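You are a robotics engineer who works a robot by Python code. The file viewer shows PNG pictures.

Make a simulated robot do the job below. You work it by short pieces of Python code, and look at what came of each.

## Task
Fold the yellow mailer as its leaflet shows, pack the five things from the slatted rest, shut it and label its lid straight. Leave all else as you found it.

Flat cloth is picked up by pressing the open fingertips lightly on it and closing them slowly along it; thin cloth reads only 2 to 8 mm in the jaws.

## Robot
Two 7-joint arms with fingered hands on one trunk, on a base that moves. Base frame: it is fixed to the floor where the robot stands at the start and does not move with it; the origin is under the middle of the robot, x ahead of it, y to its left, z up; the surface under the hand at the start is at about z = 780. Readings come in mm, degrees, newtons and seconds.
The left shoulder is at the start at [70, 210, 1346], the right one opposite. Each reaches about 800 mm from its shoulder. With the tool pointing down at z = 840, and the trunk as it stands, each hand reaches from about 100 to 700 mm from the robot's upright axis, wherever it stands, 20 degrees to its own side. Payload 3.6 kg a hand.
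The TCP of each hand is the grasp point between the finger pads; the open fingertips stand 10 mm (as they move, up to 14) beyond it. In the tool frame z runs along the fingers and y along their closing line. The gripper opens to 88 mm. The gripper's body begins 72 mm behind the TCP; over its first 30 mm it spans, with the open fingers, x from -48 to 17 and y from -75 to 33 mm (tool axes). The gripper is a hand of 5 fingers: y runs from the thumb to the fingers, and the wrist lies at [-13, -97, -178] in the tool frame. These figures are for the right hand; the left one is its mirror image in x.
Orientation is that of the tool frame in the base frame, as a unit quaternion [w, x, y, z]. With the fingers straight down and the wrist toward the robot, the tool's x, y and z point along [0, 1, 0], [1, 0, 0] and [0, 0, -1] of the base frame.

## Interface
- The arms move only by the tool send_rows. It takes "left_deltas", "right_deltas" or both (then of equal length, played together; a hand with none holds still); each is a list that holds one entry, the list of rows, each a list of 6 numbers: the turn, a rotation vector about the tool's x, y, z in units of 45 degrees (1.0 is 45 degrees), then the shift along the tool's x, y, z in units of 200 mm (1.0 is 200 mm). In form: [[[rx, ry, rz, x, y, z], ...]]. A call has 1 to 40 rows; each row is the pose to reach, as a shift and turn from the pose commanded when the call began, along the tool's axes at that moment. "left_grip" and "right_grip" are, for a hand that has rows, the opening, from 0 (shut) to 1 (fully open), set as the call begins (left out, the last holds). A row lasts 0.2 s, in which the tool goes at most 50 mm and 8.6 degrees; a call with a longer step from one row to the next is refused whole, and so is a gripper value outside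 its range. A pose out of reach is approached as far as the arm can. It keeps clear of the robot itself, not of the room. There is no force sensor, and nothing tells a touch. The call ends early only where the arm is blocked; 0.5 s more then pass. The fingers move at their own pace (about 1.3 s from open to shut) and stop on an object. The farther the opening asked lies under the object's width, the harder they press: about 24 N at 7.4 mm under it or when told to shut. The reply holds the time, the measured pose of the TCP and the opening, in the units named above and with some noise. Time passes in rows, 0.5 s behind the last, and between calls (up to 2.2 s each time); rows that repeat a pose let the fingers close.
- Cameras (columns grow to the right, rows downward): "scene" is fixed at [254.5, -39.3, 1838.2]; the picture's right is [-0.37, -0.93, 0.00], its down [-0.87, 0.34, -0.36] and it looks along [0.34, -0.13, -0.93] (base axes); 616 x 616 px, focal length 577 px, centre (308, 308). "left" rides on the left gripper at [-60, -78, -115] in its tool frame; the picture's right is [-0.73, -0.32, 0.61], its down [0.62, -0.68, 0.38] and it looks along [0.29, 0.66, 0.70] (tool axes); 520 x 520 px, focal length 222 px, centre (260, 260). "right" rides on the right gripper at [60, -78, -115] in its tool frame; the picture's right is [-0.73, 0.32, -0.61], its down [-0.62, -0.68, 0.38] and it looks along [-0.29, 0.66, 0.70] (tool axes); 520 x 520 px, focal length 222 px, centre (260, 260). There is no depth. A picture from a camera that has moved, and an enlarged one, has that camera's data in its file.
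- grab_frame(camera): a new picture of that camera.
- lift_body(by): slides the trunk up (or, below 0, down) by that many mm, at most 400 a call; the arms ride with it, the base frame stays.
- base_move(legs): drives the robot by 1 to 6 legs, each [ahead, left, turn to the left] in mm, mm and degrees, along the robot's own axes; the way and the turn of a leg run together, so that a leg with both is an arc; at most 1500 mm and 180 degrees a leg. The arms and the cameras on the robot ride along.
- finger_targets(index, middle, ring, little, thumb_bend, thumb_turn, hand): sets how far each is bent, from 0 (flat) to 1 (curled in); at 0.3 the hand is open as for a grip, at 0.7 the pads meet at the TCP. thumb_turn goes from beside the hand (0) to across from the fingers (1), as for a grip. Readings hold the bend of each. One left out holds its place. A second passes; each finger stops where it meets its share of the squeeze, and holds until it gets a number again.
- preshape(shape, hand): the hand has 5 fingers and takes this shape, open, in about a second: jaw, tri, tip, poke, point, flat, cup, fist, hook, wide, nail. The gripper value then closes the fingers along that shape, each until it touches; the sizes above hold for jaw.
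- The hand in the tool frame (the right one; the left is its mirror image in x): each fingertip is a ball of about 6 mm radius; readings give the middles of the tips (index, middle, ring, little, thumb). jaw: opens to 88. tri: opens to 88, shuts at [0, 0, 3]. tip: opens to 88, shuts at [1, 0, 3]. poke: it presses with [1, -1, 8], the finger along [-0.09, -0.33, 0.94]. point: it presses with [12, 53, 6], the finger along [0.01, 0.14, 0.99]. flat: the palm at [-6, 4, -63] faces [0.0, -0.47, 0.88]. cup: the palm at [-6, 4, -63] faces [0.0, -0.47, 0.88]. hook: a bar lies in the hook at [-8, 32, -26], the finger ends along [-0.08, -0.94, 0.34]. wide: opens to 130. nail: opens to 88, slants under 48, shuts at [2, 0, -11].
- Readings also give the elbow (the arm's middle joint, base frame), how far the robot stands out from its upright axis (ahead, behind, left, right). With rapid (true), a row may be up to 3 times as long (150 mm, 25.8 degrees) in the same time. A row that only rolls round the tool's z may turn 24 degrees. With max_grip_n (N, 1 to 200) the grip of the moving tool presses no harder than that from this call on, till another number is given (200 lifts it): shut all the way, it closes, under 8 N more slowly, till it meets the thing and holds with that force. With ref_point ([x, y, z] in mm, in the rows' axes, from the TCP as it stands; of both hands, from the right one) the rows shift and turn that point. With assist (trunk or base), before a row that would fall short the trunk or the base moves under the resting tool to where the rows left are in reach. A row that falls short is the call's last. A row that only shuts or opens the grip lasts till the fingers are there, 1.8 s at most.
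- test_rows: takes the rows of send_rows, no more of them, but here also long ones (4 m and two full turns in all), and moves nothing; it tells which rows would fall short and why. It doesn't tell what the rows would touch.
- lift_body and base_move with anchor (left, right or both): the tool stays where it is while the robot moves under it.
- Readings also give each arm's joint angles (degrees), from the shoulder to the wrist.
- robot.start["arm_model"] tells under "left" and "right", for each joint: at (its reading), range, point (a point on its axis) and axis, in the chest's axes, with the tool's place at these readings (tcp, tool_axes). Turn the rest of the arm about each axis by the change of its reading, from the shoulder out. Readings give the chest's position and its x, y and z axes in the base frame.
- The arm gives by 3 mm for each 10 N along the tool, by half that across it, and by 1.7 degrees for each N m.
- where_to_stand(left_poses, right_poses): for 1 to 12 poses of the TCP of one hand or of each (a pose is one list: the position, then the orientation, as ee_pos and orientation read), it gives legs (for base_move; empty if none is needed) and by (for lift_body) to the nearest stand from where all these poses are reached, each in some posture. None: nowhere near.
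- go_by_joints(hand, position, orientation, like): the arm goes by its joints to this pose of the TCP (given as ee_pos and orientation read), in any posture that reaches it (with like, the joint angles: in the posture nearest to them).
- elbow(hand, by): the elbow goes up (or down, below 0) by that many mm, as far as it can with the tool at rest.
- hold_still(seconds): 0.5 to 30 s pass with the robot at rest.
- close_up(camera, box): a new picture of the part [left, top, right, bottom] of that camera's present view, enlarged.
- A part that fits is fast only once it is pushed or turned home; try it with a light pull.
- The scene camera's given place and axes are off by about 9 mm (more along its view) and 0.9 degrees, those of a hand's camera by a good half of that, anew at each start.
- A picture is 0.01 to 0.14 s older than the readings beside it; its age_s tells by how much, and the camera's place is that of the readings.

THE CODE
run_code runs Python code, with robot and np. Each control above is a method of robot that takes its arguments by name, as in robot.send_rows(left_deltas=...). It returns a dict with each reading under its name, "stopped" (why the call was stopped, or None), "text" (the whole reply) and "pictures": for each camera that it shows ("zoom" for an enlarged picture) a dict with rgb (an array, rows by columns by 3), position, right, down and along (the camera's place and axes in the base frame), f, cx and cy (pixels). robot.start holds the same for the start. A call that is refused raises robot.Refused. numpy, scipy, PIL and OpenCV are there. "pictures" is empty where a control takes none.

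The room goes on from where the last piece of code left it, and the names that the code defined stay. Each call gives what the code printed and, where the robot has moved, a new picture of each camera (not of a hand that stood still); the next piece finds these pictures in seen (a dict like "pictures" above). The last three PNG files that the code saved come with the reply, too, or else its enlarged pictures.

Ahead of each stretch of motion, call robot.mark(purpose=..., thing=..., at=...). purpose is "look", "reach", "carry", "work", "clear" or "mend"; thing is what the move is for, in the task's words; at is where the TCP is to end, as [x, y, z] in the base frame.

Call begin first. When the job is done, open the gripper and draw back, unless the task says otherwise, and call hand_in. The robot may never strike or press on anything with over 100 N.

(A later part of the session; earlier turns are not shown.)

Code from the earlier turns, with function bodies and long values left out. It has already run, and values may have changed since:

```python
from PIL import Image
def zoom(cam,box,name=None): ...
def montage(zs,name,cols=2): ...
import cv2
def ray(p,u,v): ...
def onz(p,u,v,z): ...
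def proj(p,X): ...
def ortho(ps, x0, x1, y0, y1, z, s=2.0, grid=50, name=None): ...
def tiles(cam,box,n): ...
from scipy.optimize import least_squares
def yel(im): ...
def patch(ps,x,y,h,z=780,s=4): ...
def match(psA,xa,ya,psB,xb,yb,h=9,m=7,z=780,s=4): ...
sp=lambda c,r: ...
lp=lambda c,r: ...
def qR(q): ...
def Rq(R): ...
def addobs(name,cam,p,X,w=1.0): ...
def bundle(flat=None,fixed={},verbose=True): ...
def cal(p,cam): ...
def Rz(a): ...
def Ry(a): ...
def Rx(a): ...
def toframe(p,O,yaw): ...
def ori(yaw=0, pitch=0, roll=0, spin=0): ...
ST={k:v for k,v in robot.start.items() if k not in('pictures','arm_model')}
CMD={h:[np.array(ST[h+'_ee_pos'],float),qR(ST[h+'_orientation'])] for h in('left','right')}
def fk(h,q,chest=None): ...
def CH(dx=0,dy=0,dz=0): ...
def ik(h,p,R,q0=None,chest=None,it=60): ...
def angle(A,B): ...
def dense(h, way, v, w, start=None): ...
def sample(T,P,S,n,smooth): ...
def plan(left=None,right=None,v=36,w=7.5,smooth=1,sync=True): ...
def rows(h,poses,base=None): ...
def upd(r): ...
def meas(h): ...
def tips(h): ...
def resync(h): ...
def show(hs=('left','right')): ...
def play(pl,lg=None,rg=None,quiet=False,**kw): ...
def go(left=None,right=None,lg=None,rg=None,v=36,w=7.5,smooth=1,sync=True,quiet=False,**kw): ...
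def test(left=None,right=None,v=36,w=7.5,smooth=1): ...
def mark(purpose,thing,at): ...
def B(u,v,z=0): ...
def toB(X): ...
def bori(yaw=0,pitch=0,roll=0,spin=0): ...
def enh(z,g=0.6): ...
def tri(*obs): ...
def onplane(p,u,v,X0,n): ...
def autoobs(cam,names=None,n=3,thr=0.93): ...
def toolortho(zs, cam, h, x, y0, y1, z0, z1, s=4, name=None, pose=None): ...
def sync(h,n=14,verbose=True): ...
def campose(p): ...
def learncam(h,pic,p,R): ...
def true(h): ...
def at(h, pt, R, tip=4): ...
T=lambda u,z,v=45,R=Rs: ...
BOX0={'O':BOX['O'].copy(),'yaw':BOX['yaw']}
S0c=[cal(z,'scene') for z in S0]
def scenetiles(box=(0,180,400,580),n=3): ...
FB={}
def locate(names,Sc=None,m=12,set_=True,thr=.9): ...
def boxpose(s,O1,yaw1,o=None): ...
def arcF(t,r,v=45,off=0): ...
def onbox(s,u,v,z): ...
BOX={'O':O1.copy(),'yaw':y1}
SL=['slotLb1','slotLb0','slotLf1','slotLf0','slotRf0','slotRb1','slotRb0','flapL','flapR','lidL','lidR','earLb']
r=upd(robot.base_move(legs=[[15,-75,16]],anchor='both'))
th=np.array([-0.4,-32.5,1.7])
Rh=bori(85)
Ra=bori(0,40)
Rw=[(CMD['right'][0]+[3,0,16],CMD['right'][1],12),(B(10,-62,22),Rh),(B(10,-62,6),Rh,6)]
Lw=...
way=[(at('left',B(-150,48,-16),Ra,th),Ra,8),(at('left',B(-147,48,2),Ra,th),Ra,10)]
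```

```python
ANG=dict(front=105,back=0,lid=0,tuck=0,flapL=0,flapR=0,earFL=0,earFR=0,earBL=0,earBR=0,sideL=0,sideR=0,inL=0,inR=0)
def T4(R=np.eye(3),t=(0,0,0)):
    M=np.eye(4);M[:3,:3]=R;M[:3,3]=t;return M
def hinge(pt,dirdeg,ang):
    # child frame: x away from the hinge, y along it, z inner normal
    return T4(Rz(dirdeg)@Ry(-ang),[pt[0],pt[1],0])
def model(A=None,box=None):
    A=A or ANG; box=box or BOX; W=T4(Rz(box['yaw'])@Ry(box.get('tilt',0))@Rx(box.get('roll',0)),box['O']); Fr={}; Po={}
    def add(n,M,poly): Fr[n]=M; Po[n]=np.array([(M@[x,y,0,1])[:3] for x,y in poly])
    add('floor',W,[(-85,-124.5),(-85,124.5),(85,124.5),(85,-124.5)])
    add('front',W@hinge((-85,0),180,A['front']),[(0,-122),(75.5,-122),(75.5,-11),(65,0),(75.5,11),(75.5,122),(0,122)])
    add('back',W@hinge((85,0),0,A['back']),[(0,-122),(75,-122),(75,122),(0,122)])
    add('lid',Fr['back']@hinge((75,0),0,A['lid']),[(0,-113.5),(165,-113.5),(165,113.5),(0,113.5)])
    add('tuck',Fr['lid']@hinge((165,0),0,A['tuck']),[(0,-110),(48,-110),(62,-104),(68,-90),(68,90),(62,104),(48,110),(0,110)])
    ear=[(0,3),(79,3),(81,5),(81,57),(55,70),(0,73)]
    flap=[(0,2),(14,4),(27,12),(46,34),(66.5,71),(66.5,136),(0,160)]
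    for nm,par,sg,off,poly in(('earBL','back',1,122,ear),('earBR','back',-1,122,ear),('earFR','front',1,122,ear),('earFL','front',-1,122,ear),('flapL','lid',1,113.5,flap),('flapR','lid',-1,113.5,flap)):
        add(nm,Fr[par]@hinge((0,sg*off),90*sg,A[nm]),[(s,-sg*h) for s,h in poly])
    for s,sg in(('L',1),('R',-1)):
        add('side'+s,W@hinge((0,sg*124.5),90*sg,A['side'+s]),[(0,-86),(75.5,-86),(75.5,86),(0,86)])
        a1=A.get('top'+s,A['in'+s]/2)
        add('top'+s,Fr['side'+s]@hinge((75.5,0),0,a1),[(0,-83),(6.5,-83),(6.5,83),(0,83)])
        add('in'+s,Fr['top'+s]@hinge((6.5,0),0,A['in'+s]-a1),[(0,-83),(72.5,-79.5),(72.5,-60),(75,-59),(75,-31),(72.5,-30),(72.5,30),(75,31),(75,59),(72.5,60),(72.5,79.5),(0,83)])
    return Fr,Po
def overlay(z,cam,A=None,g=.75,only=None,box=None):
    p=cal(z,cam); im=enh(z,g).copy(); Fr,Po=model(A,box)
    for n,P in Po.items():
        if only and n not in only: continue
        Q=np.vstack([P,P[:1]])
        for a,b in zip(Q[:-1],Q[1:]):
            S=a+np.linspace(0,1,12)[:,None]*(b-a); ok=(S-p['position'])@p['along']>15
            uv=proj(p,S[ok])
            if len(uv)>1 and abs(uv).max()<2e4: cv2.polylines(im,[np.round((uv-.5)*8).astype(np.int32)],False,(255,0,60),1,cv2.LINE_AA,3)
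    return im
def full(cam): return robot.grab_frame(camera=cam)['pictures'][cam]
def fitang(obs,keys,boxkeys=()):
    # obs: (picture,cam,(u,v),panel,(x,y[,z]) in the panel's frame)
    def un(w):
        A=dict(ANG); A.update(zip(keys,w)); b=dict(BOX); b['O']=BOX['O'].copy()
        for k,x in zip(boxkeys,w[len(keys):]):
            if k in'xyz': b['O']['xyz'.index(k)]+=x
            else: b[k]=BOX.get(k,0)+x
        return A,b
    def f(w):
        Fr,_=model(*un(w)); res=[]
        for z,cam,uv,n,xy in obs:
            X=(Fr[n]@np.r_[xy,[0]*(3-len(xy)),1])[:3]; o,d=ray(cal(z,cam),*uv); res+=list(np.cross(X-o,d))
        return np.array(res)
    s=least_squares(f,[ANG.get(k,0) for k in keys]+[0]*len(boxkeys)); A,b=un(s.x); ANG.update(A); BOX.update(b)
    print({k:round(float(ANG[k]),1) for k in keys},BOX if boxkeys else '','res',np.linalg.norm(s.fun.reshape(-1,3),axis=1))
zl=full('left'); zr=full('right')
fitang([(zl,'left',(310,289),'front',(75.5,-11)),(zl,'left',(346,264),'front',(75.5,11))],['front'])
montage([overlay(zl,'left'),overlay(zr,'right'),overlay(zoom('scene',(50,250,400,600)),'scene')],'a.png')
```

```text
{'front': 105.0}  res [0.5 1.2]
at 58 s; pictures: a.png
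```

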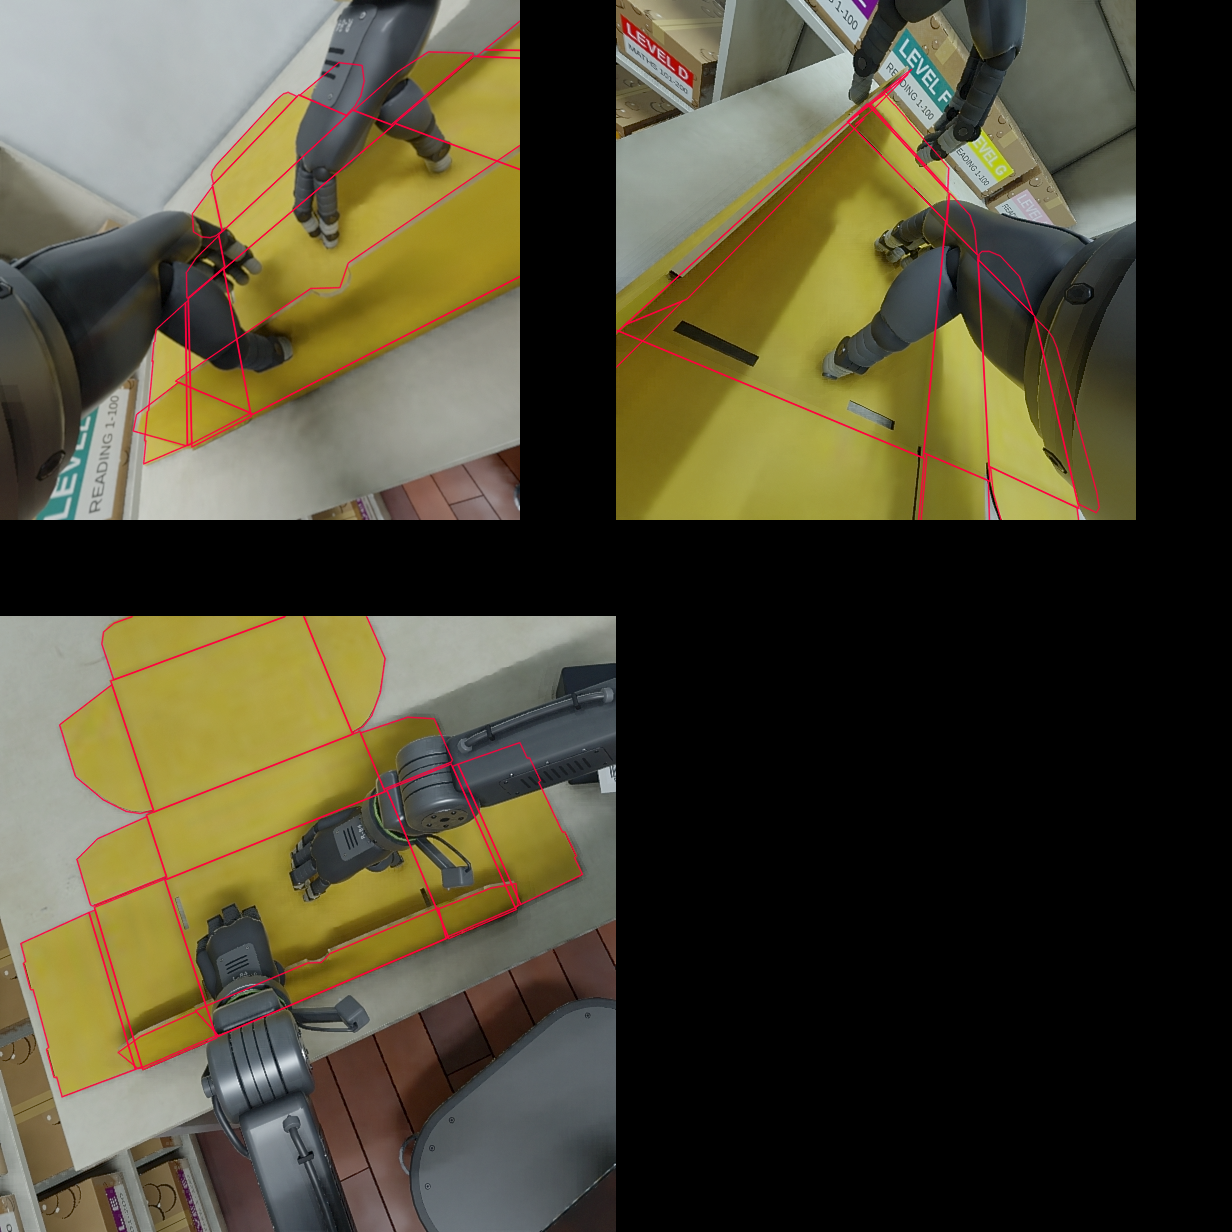

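```python
Rp=bori(0,0)
mark('work','yellow mailer front wall',B(-86,45,48))
go(left=[(B(-86,45,48),Rp,14)])
zl=zoom('left',(240,200,440,400)); zr=full('right')
Sc=locate(['slotLb1','slotLb0','slotRb1','flapL','flapR','lidL','lidR','earLb'],m=10)
ANG['front']=90
montage([overlay(zl,'left'),overlay(zr,'right')],'a.png')
print(toB(tips('left')))
```

```text
TEXT ["left joints allow a turn about the tool's z of: [250.0, -30.0]"]
left at [395.2  74.2 829.9] err [ 0.2 -0.5 -0.1] 0.3 deg w 49.0 q [-15.  14. -13. 120.   8. -64.   4.] elbow [  6.  94. 979.]
t 59.4 chest [66.6, -182.2, 1275.2]
locate n 7 du,dv,dyaw [ 0.2  0.3 -0.1] rms 0.10
{'O': array([482.3,  32.2, 782. ]), 'yaw': np.float64(1.3620906700099753)}
[[ -54.7   38.7   44.6]
 [ -55.5   53.2   43.8]
 [ -54.1   67.1   48.1]
 [ -52.    80.1   58.9]
 [-118.    43.3   46. ]]
at 59 s; pictures: scene, right, left, a.png
```

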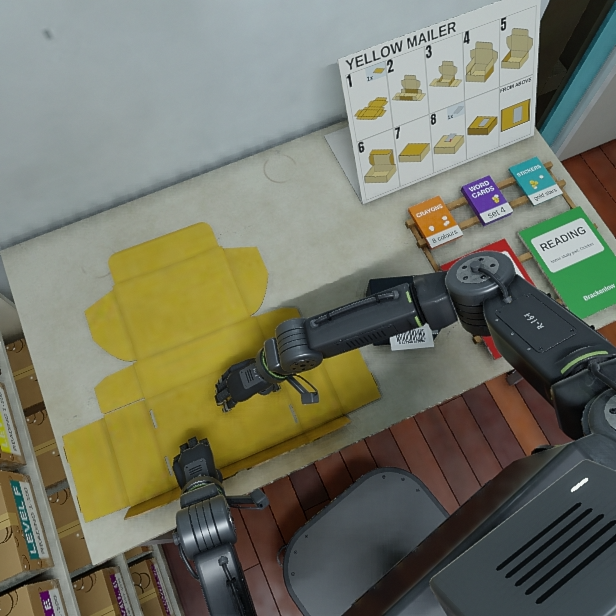

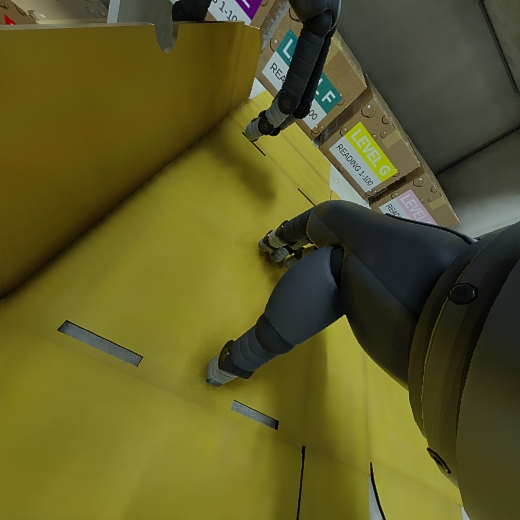

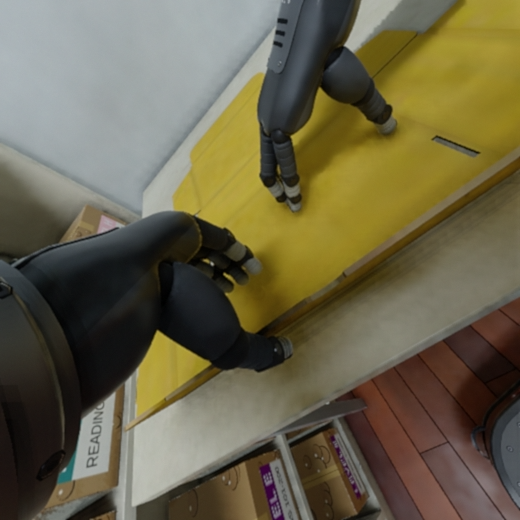

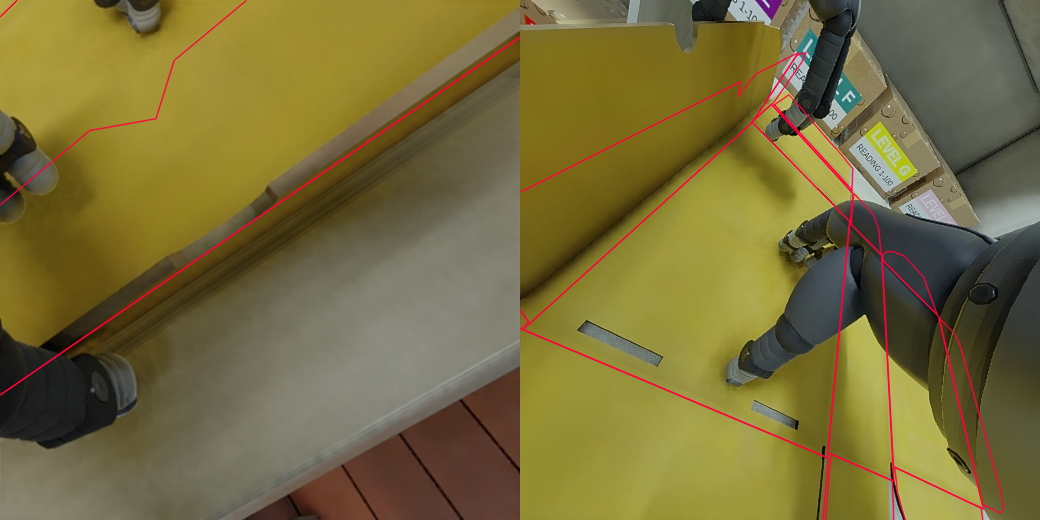

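```python
fitang([(zl,'left',(166,257),'front',(75.5,-11)),(zl,'left',(267,186),'front',(75.5,11)),(zr,'right',(154,24),'front',(75.5,11)),(zr,'right',(178,24),'front',(75.5,-11))],['front'])
montage([overlay(zoom('left',(200,280,320,400)),'left',g=.5),enh(zoom('left',(200,280,320,400)),.5),enh(zoom('right',(140,0,260,120)),.5),overlay(zoom('scene',(110,400,260,550)),'scene')[:520,:520]],'a.png')
print(ST['left_fingertips'])
```

```text
{'front': 65.5}  res [1.3 1.4 3.7 3.4]
[[-5.4, 31.4, 3.2], [9.1, 30.6, 4.0], [23.0, 31.9, -0.2], [36.1, 34.0, -11.0], [-0.8, -31.9, 2.0]]
at 59 s; pictures: a.png
```

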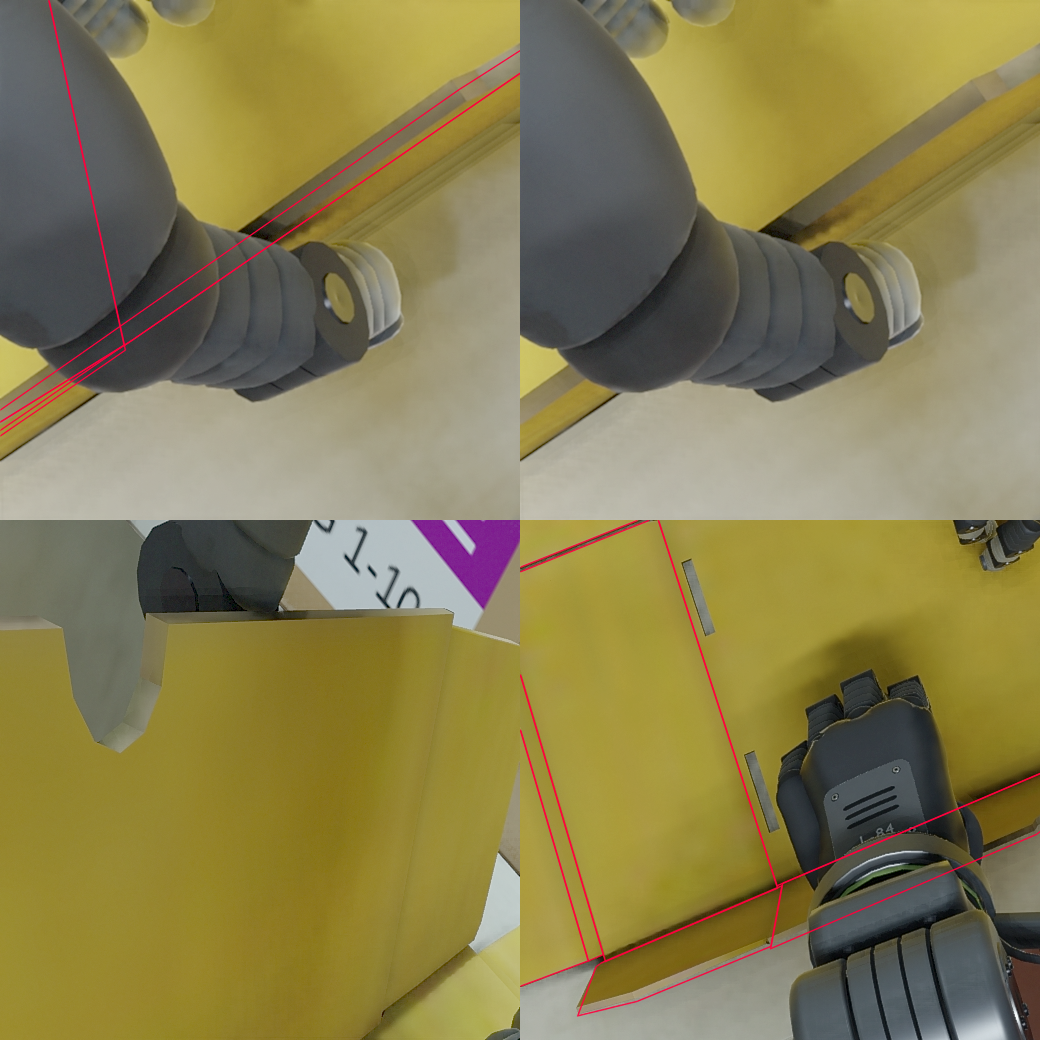

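```python
way=[]
for t,p in((85,2),(100,2),(115,2),(127,2),(139,2)):
    R=bori(0,p); way.append((at('left',arcF(t,57,45,7.5),R,th),R,15))
mark('work','yellow mailer front wall',way[-1][0])
pl=plan(left=way); n=len(pl['left']); pR,RR_=CMD['right']
pl['right']=[(pR-[0,0,min(1.5,.8*(i+1))],RR_) for i in range(n)]
play(pl)
zl=full('left'); zr=full('right')
Sc=locate(['slotLb1','slotLb0','slotRb1','flapL','flapR','lidL','lidR','earLb'],m=10)
ANG['front']=135
montage([overlay(zl,'left'),overlay(zr,'right')],'a.png')
print(toB(tips('left'))[4],ST['left_fingertips'][4])
```

```text
TEXT ["left joints allow a turn about the tool's z of: [210.0, -40.0]", "right joints allow a turn about the tool's z of: [90.0, -80.0]"]
left at [465.8  75.7 826.3] err [-0.9 -1.5 -0.6] 0.3 deg w 52.1 q [ -2.  14. -18. 108.   8. -62.   7.] elbow [ 71. 104. 975.]
right at [491.4 -28.1 790.8] err [2.1 1.9 4.3] 1.4 deg w 79.4 q [ 51.  22. -92.  80.  62. -31. -12.] elbow [ 436. -386. 1086.]
t 61.5 chest [66.6, -181.9, 1274.9]
locate n 7 du,dv,dyaw [ 0.8  0.  -0.3] rms 2.16
{'O': array([483.1,  32.2, 782. ]), 'yaw': np.float64(1.0945173309760068)}
[-51.7  43.8  41.4] [0.2, -35.4, 1.8]
at 62 s; pictures: scene, left, a.png
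```

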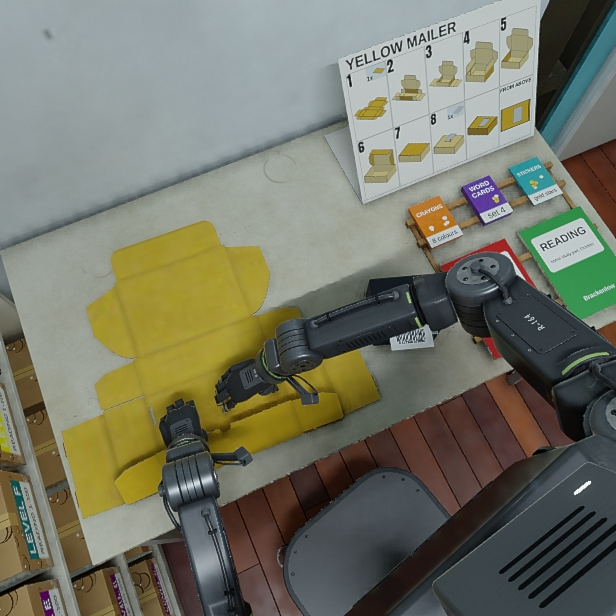

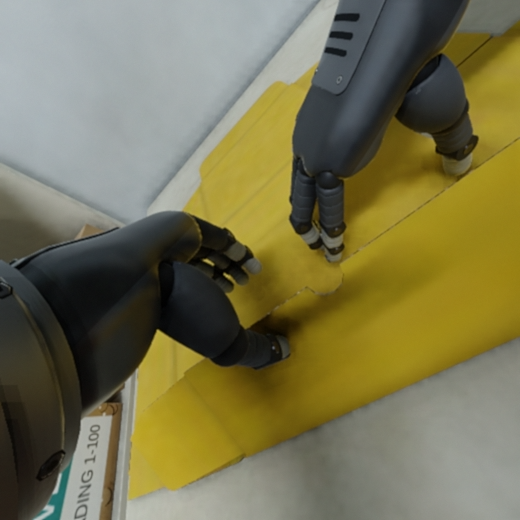

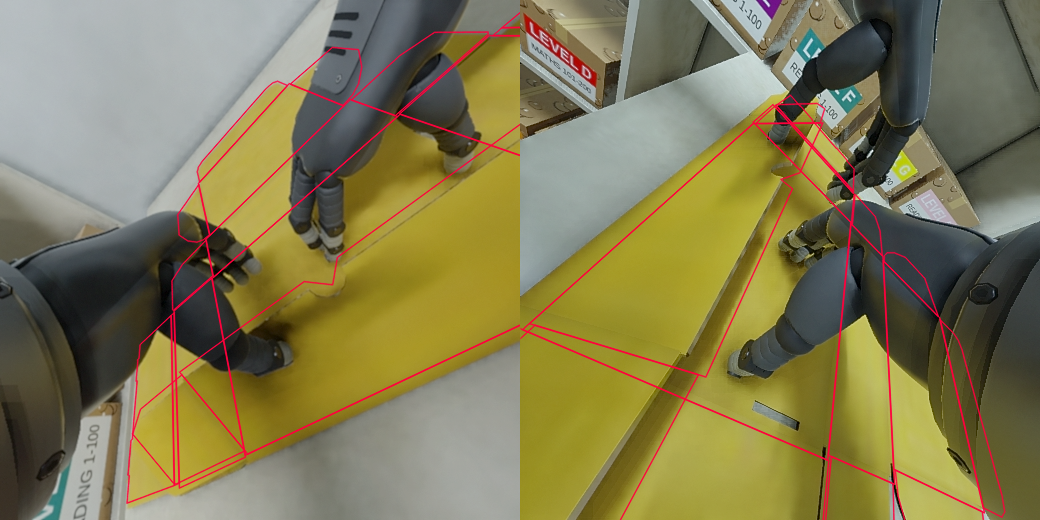

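```python
fitang([(zl,'left',(307,288),'front',(75.5,-11)),(zl,'left',(340,263),'front',(75.5,11))],['front'])
way=[(at('left',arcF(112,57,45,7.5),bori(0,1),th),bori(0,1),16),(B(-86,45,48),Rp,16)]
mark('work','yellow mailer front wall',B(-86,45,48))
go(left=way,lg=0.7)
zl=zoom('left',(240,200,440,400)); zr=full('right')
Sc=locate(['slotLb1','slotLb0','slotRb1','flapL','flapR','lidL','lidR','earLb'],m=16)
ANG['front']=90
montage([overlay(zl,'left'),overlay(zr,'right'),overlay(zoom('scene',(50,200,400,550)),'scene')],'a.png')
print(toB(tips('left')))
```

```text
{'front': 127.2}  res [1.5 0.3]
TEXT ["left joints allow a turn about the tool's z of: [250.0, -40.0]"]
left at [396.2  74.9 829.5] err [-0.  -0.7 -0.5] 0.2 deg w 59.7 q [-14.  18. -15. 120.   8. -63.   8.] elbow [  8. 110. 986.]
t 64.4 chest [67.5, -184.0, 1275.1]
locate n 7 du,dv,dyaw [ 2.2  0.4 -0.8] rms 0.13
{'O': array([485.3,  32.6, 782. ]), 'yaw': np.float64(0.33750653646782114)}
[[ -52.9   38.2   43.8]
 [ -52.2   52.7   43.7]
 [ -51.2   65.8   47.9]
 [ -52.3   78.1   58.3]
 [-126.2   42.    45.1]]
at 66 s; pictures: scene, left, a.png
```

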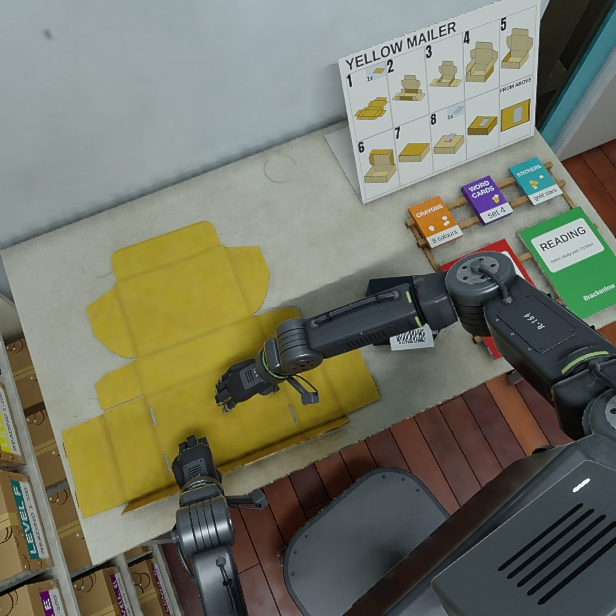

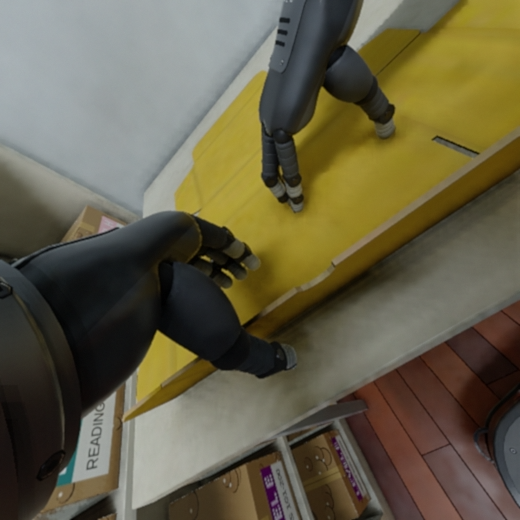

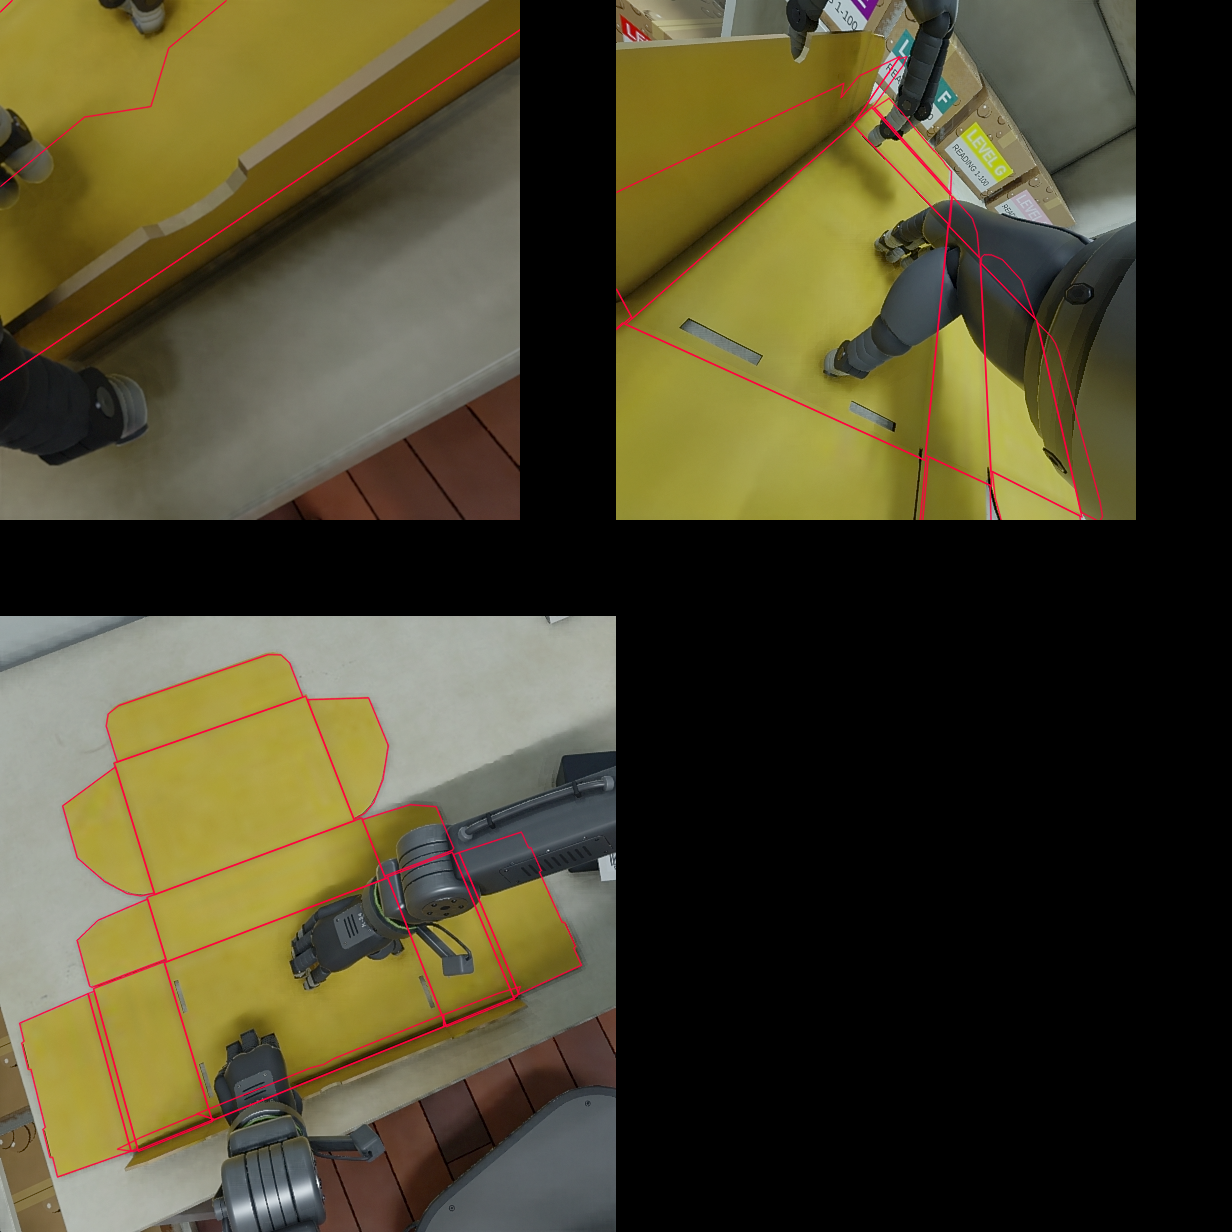

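```python
fitang([(zl,'left',(145,226),'front',(75.5,-11)),(zl,'left',(238,157),'front',(75.5,11)),(zr,'right',(790-616,38),'front',(75.5,11))],['front'])
zs=zoom('scene',(220,440,300,520)); zs2=zoom('scene',(300,390,380,470))
montage([overlay(zs,'scene'),overlay(zs2,'scene')],'a.png')
```

```text
{'front': 69.0}  res [0.7 1.9 1.5]
at 68 s; pictures: a.png
```

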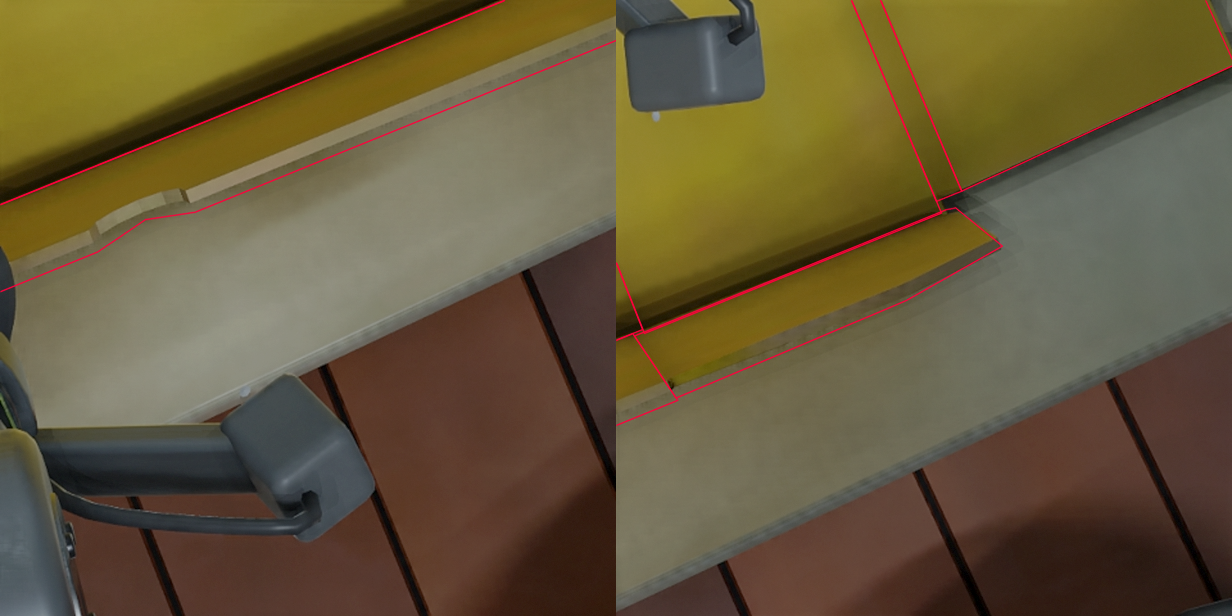

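```python
th=np.array([-0.4,-37,1.4])
way=[]
for t,p in((85,1),(105,2),(122,2),(136,2),(149,2),(161,2)):
    R=bori(0,p); way.append((at('left',arcF(t,57,42,7.5),R,th),R,16))
mark('work','yellow mailer front wall',way[-1][0])
go(left=way)
zl=full('left'); zr=full('right'); tA=toB(tips('left'))[4]; print(tA,ST['left_fingertips'][4])
way=[(at('left',arcF(t,57,42,7.5),bori(0,1),th),bori(0,1),18) for t in(140,118)]+[(B(-86,42,48),Rp,18)]
go(left=way)
Sc=locate(['slotLb1','slotLb0','slotRb1','flapL','flapR','lidL','lidR','earLb'],m=12)
zl2=zoom('left',(240,150,440,350)); zs=zoom('scene',(220,430,300,510))
ANG['front']=153; a=[overlay(zl,'left'),overlay(zr,'right')]; ANG['front']=88
montage(a+[overlay(zl2,'left'),overlay(zs,'scene')],'a.png')
```

```text
TEXT ["left joints allow a turn about the tool's z of: [190.0, -40.0]"]
left at [483.7  72.4 819.3] err [-4.7 -2.7 10. ] 1.5 deg w 66.6 q [  2.  13. -19. 102.   9. -62.   6.] elbow [ 96. 106. 977.]
t 70.7 chest [62.9, -184.2, 1275.9]
[-48.4  40.7  35.9] [0.8, -47.1, 0.9]
TEXT ["left joints allow a turn about the tool's z of: [240.0, -40.0]"]
left at [401.   74.2 829.4] err [ 2.   0.1 -0.6] 0.3 deg w 60.2 q [-14.  18. -16. 119.   7. -64.   9.] elbow [ 12. 111. 981.]
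t 73.0 chest [66.2, -182.2, 1275.2]
locate n 2 du,dv,dyaw [ 9.1 -2.9 -1.8] rms 0.71
{'O': array([494.4,  29.8, 782. ]), 'yaw': np.float64(-1.4794339659506848)}
at 75 s; pictures: scene, left, a.png
```

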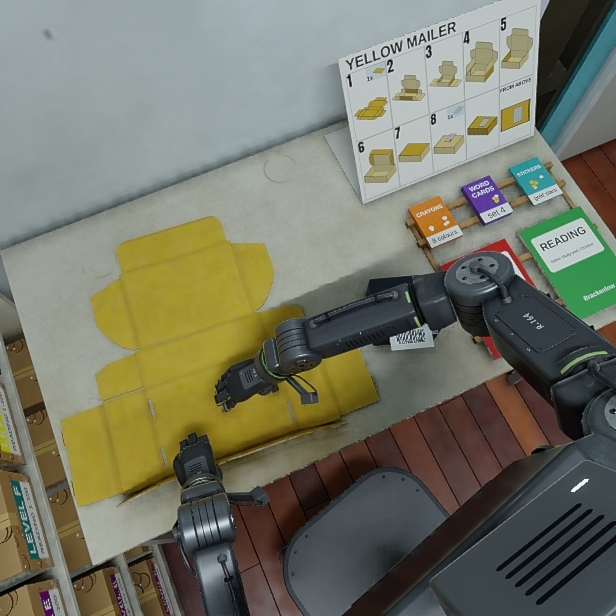

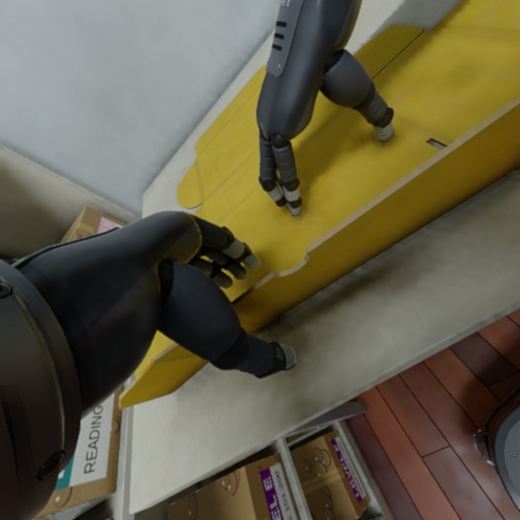

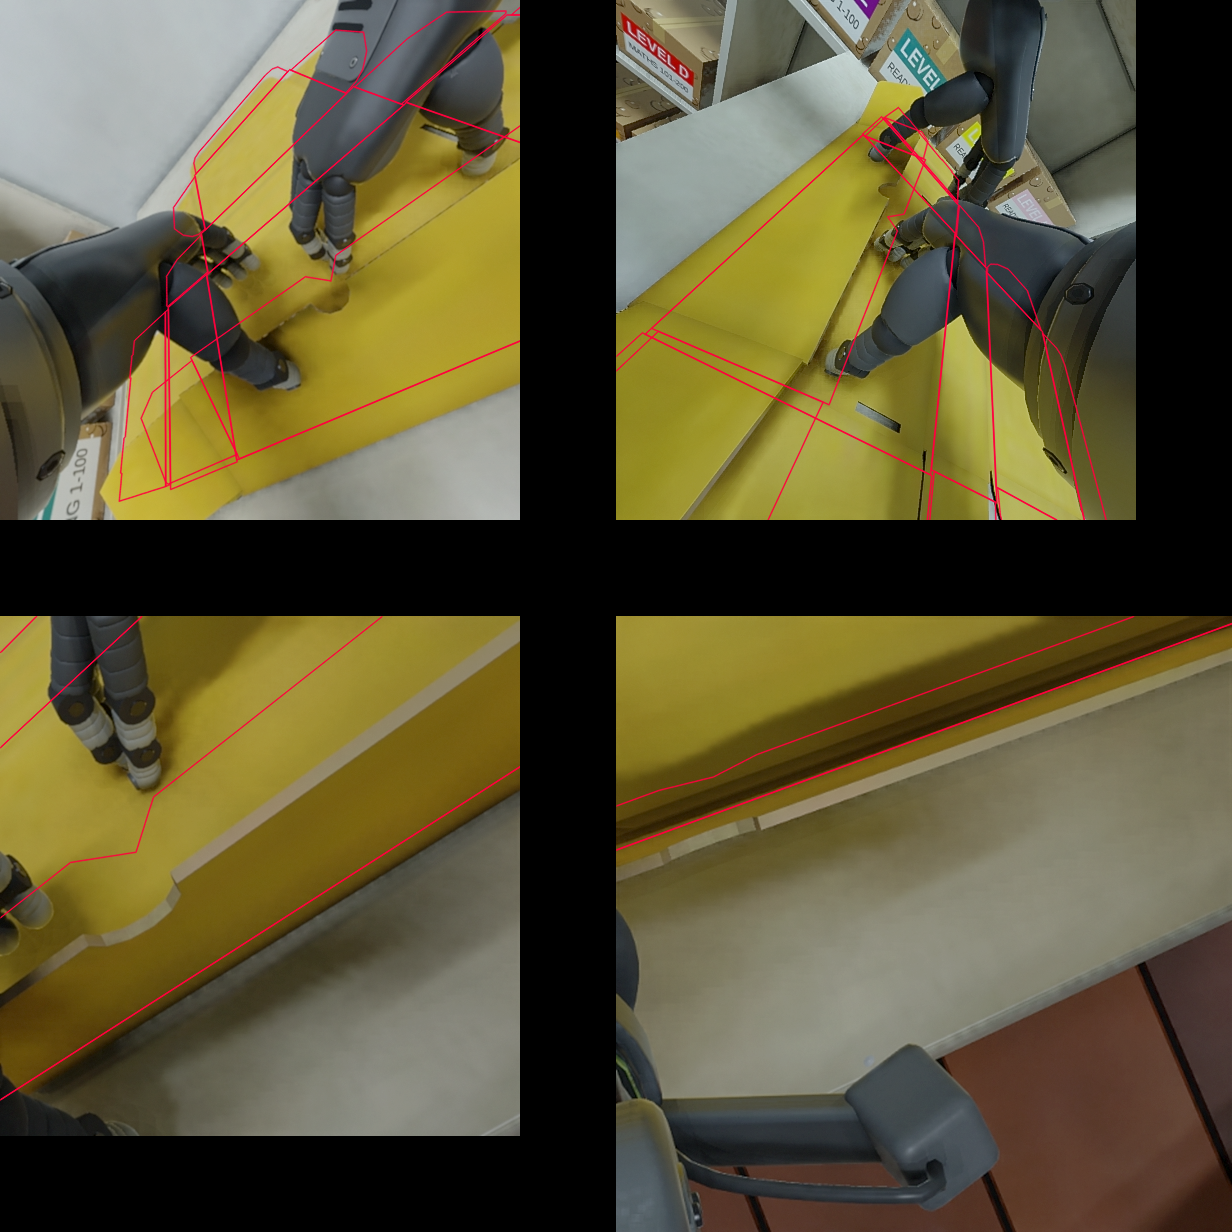

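```python
for m in(14,5): Sc=locate(['slotLb1','slotLb0','slotRb1','flapL','flapR','lidL','lidR','earLb','inLb','tuckL','tuckR'],Sc,m=m)
ANG['front']=76
fitang([(zs,'scene',(753-616,817-616),'front',(75.5,11)),(zs,'scene',(662-616,848-616),'front',(75.5,-11))],['front'])
a=ANG['front']
fitang([(zl2,'left',(80,934-616),'front',(75.5,-11)),(zl2,'left',(171,877-616),'front',(75.5,11))],['front']); ANG['front']=a
montage([overlay(zoom('scene',(50,200,400,550)),'scene'),overlay(full('right'),'right')],'a.png')
show()
```

```text
locate n 11 du,dv,dyaw [ 0.2  3.  -0.6] rms 1.29
{'O': array([494.7,  32.8, 782. ]), 'yaw': np.float64(-2.067192539802395)}
locate n 10 du,dv,dyaw [ 0.1 -0.2  0. ] rms 0.11
{'O': array([494.8,  32.6, 782. ]), 'yaw': np.float64(-2.0430998801427847)}
{'front': 78.8}  res [1.2 0.7]
{'front': 75.2}  res [1.3 1.8]
left at [401.   74.2 829.4] err [ 2.   0.1 -0.6] 0.3 deg w 60.2 q [-14.  18. -16. 119.   7. -64.   9.] elbow [ 12. 111. 981.]
right at [491.3 -27.3 791.4] err [2.  2.7 4.9] 1.4 deg w 77.8 q [ 51.  22. -92.  80.  62. -31. -12.] elbow [ 432. -388. 1089.]
t 73.0 chest [66.2, -182.2, 1275.2]
at 77 s; pictures: a.png
```

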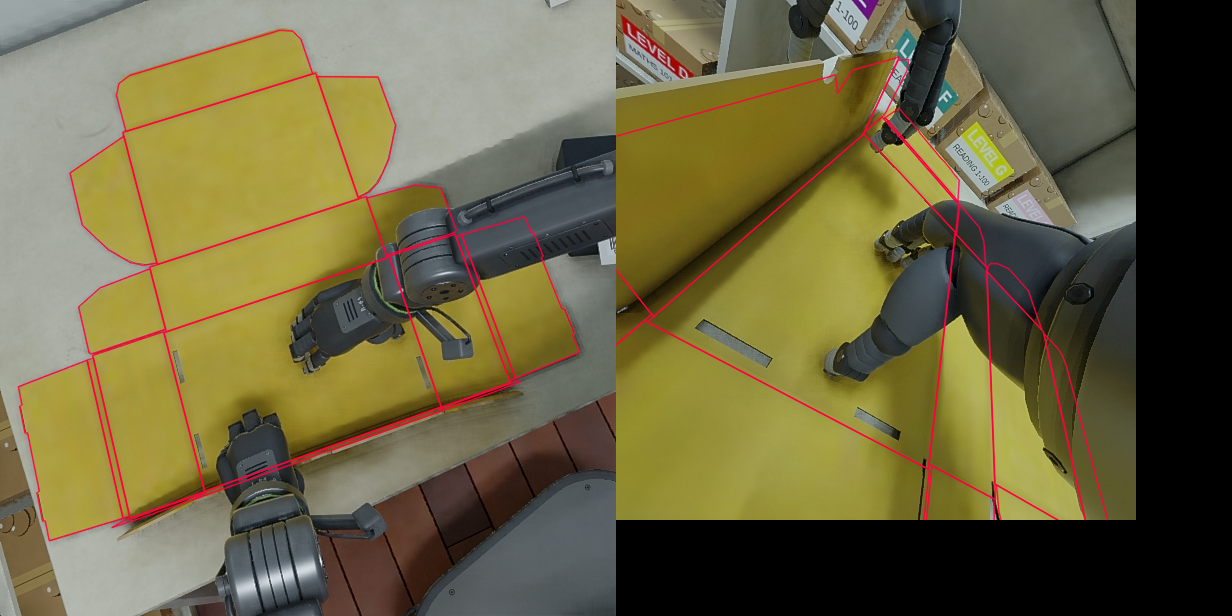

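```python
sync('left',8)
NEW={'O':np.array([410,30,782.]),'yaw':2.2}
def N(u,v,z=0): return NEW['O']+Rz(NEW['yaw'])@np.array([u,v,z],float)
Rp=bori(0,11)
Rr=ori(88,-10)
Rw=[(CMD['right'][0]+[0,0,20],CMD['right'][1],12),(N(150,-290,110),Rr,30)]
Lw=[(B(-96.5,30,47),Rp,8)]
test(left=Lw,right=Rw)
mark('reach','yellow mailer front wall',Lw[-1][0])
go(left=Lw,right=Rw,sync=False,lg=0.25)
play({'left':[tuple(CMD['left'])]},lg=0,max_grip_n=18)
r=upd(robot.preshape(shape='flat',hand='right')); print(r['right_fingertips'],r['right_bend'],r['left_fingertips'],r['left_width'])
sync('right',8)
Sc=locate(['slotLb1','slotLb0','slotRb1','slotRb0','flapL','flapR','lidL','lidR','earLb','inLb','tuckL','tuckR'],m=8)
montage([overlay(full('left'),'left'),overlay(full('right'),'right')],'a.png')
```

```text
sync left 8 shift [-0.2  0.2  0.6] 0.03 deg rms 0.48
12 rows; every row is in reach
left fingertips at the last pose, as now bent (base frame): [[435.0, 59.0, 832.0], [437.0, 73.0, 832.0], [437.0, 87.0, 836.0], [435.0, 99.0, 846.0], [364.0, 67.0, 819.0]]
right fingertips at the last pose, as now bent (base frame): [[568.0, -206.0, 882.0], [582.0, -206.0, 881.0], [596.0, -206.0, 884.0], [609.0, -205.0, 900.0], [570.0, -300.0, 899.0]]
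TEXT ["left joints allow a turn about the tool's z of: [280.0, -30.0]", "right joints allow a turn about the tool's z of: [80.0, -90.0]"]
left at [400.8  66.  828. ] err [ 1.4 -0.  -1. ] 0.3 deg w 22.6 q [-20.  20. -16. 120.   8. -47.   7.] elbow [-22. 113. 988.]
right at [ 571.5 -254.5  892. ] err [ 0.5 -0.5 -0. ] 0.4 deg w 86.1 q [ 64.  56. -90.  98.  88. -47. -35.] elbow [ 426. -543. 1186.]
t 82.5 chest [68.2, -182.9, 1273.9]
TEXT ["left joints allow a turn about the tool's z of: [280.0, -30.0]"]
left at [400.8  65.8 827.9] err [ 1.4 -0.2 -1.1] 0.4 deg w 0.0 q [-20.  20. -16. 119.   8. -46.   7.] elbow [-22. 114. 990.]
t 84.4 chest [68.2, -183.0, 1273.9]
[[9.2, 75.9, -14.6], [-8.9, 84.5, -13.2], [-25.6, 75.8, -14.4], [-44.1, 59.9, -26.1], [39.7, 44.1, -38.0]] [0.04, 0.04, 0.06, 0.06, 0.33, 0.16] [[-2.8, 2.0, 3.2], [8.2, 1.6, 2.9], [23.3, 1.1, -0.3], [36.7, 0.1, -9.9], [-0.1, -7.9, 1.9]] 0.0
sync right 8 shift [0.3 0.1 0.2] 0.04 deg rms 0.36
Traceback (most recent call last):
  File "code41", line 15, in <module>
    Sc=locate(['slotLb1','slotLb0','slotRb1','slotRb0','flapL','flapR','lidL','lidR','earLb','inLb','tuckL','tuckR'],m=8)
  File "code18", line 15, in locate
    s=least_squares(lambda w:(A@Rz(w[2])[:2,:2].T+w[:2]-Bq).ravel(),[0,0,0],loss='soft_l1')
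  File "code18", line 15, in <lambda>
    s=least_squares(lambda w:(A@Rz(w[2])[:2,:2].T+w[:2]-Bq).ravel(),[0,0,0],loss='soft_l1')
                              ~^~~~~~~~~~~~~~~~~~
ValueError: matmul: Input operand 1 has a mismatch in its core dimension 0, with gufunc signature (n?,k),(k,m?)->(n?,m?) (size 2 is different from 0)
at 85 s; pictures: scene, right, left, 482_zoom.png, 483_zoom.png, 484_zoom.png
```

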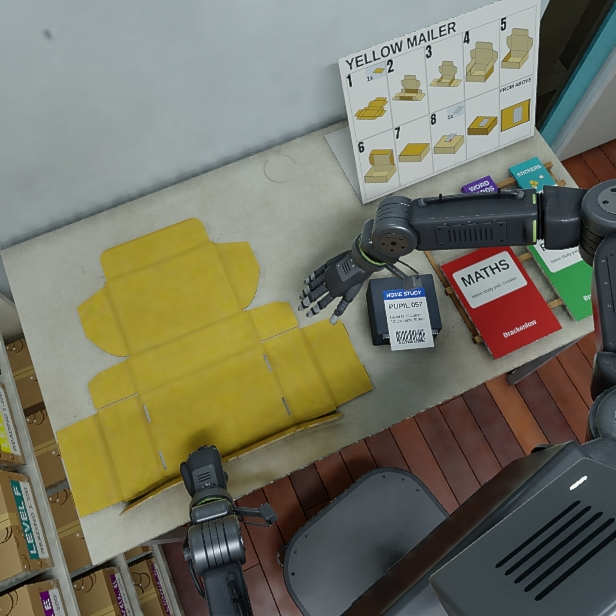

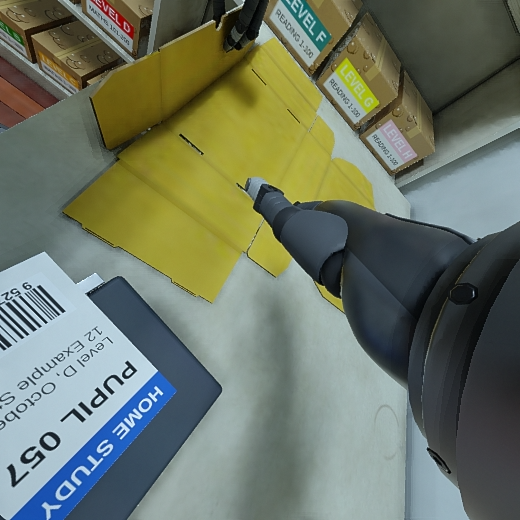

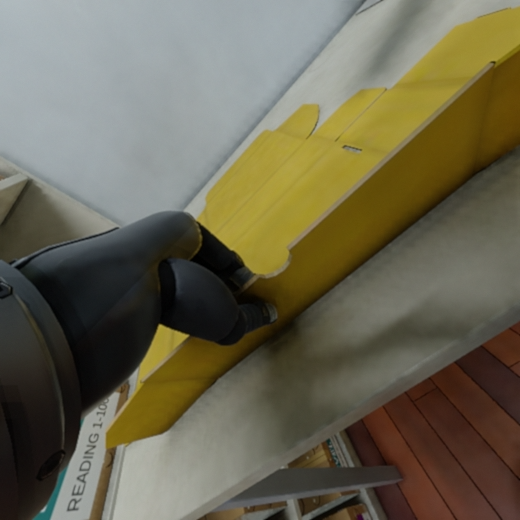

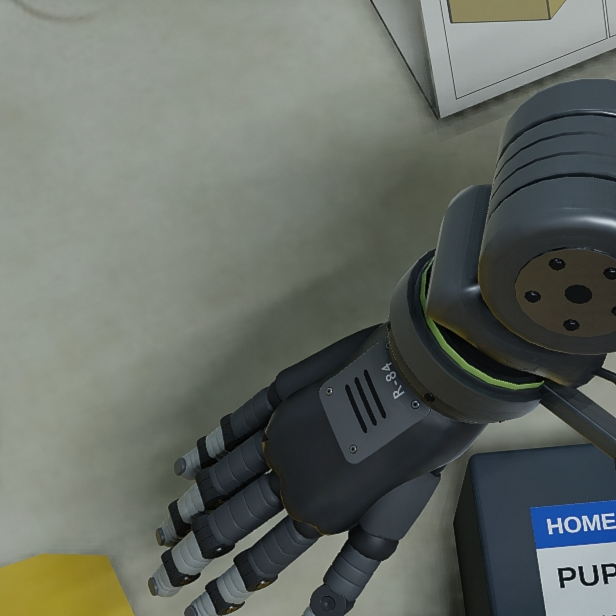

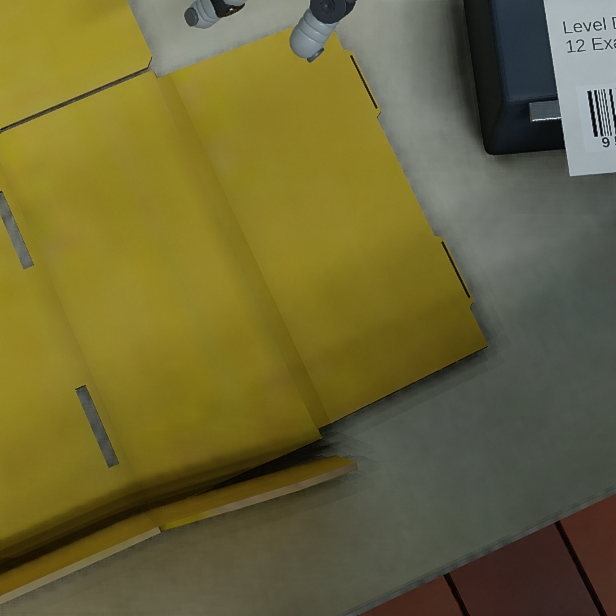

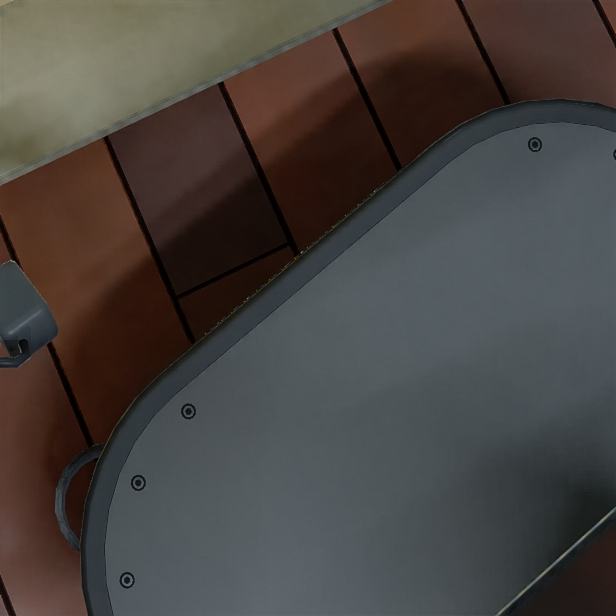

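```python
def locate(names,Sc=None,m=12,set_=True,thr=.88):
    Sc=Sc or scenetiles()
    ref=[toframe(p,BOX0['O'],BOX0['yaw']) for p in S0c]
    for mm in ([m,4] if m>4 else [m]):
        A=[];Bq=[]; cur=[toframe(p,BOX['O'],BOX['yaw']) for p in Sc]
        for nm in names:
            u,v=FB[nm][:2]; x,y,mx=match(ref,u,v,cur,u,v,m=mm,z=0)
            if mx>thr: A.append([u,v]);Bq.append([x,y])
        if len(A)<2: print('locate: too few'); return Sc
        A=np.array(A);Bq=np.array(Bq); best=None
        for i in range(len(A)):
            for j in range(i):
                a=A[i]-A[j];b=Bq[i]-Bq[j]
                if np.linalg.norm(a)<60: continue
                y=np.degrees(np.arctan2(a[0]*b[1]-a[1]*b[0],a@b)); t=Bq[i]-Rz(y)[:2,:2]@A[i]
                ok=np.linalg.norm(A@Rz(y)[:2,:2].T+t-Bq,axis=1)<1.5
                if best is None or ok.sum()>best.sum(): best=ok
        if best is None or best.sum()<2: print('locate: no pair'); return Sc
        s=least_squares(lambda w:(A[best]@Rz(w[2])[:2,:2].T+w[:2]-Bq[best]).ravel(),[0,0,0])
        BOX['O']=B(s.x[0],s.x[1],0); BOX['yaw']+=s.x[2]
    print('locate',best.sum(),'of',len(A),'rms %.2f'%np.sqrt(np.mean(s.fun**2)),BOX)
    return Sc
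mark('reach','yellow mailer back wall',CMD['right'][0])
r=upd(robot.finger_targets(thumb_turn=1.0,thumb_bend=0.95,hand='right')); print(r['right_fingertips'],r['right_bend'])
BOX['yaw']+=3
Sc=locate(['slotLb1','slotLb0','slotRb1','slotRb0','flapL','flapR','lidL','lidR','earLb','inLb','tuckL','tuckR'],m=25)
S2=tiles('scene',(330,130,616,416),3)
montage([overlay(full('left'),'left'),overlay(full('right'),'right'),overlay(zoom('scene',(40,190,400,550)),'scene'),enh(zoom('scene',(280,230,390,340)))],'a.png')
P2R=full('right')
```

```text
[[10.4, 79.2, -18.6], [-9.1, 88.3, -15.9], [-26.8, 82.3, -20.2], [-46.5, 61.4, -28.6], [33.9, 27.8, -29.3]] [0.01, 0.01, 0.0, 0.01, 1.0, 0.31]
locate 12 of 12 rms 0.15 {'O': array([497.9,  40.3, 782. ]), 'yaw': np.float64(3.109044942097764)}
at 88 s; pictures: scene, right, a.png
```

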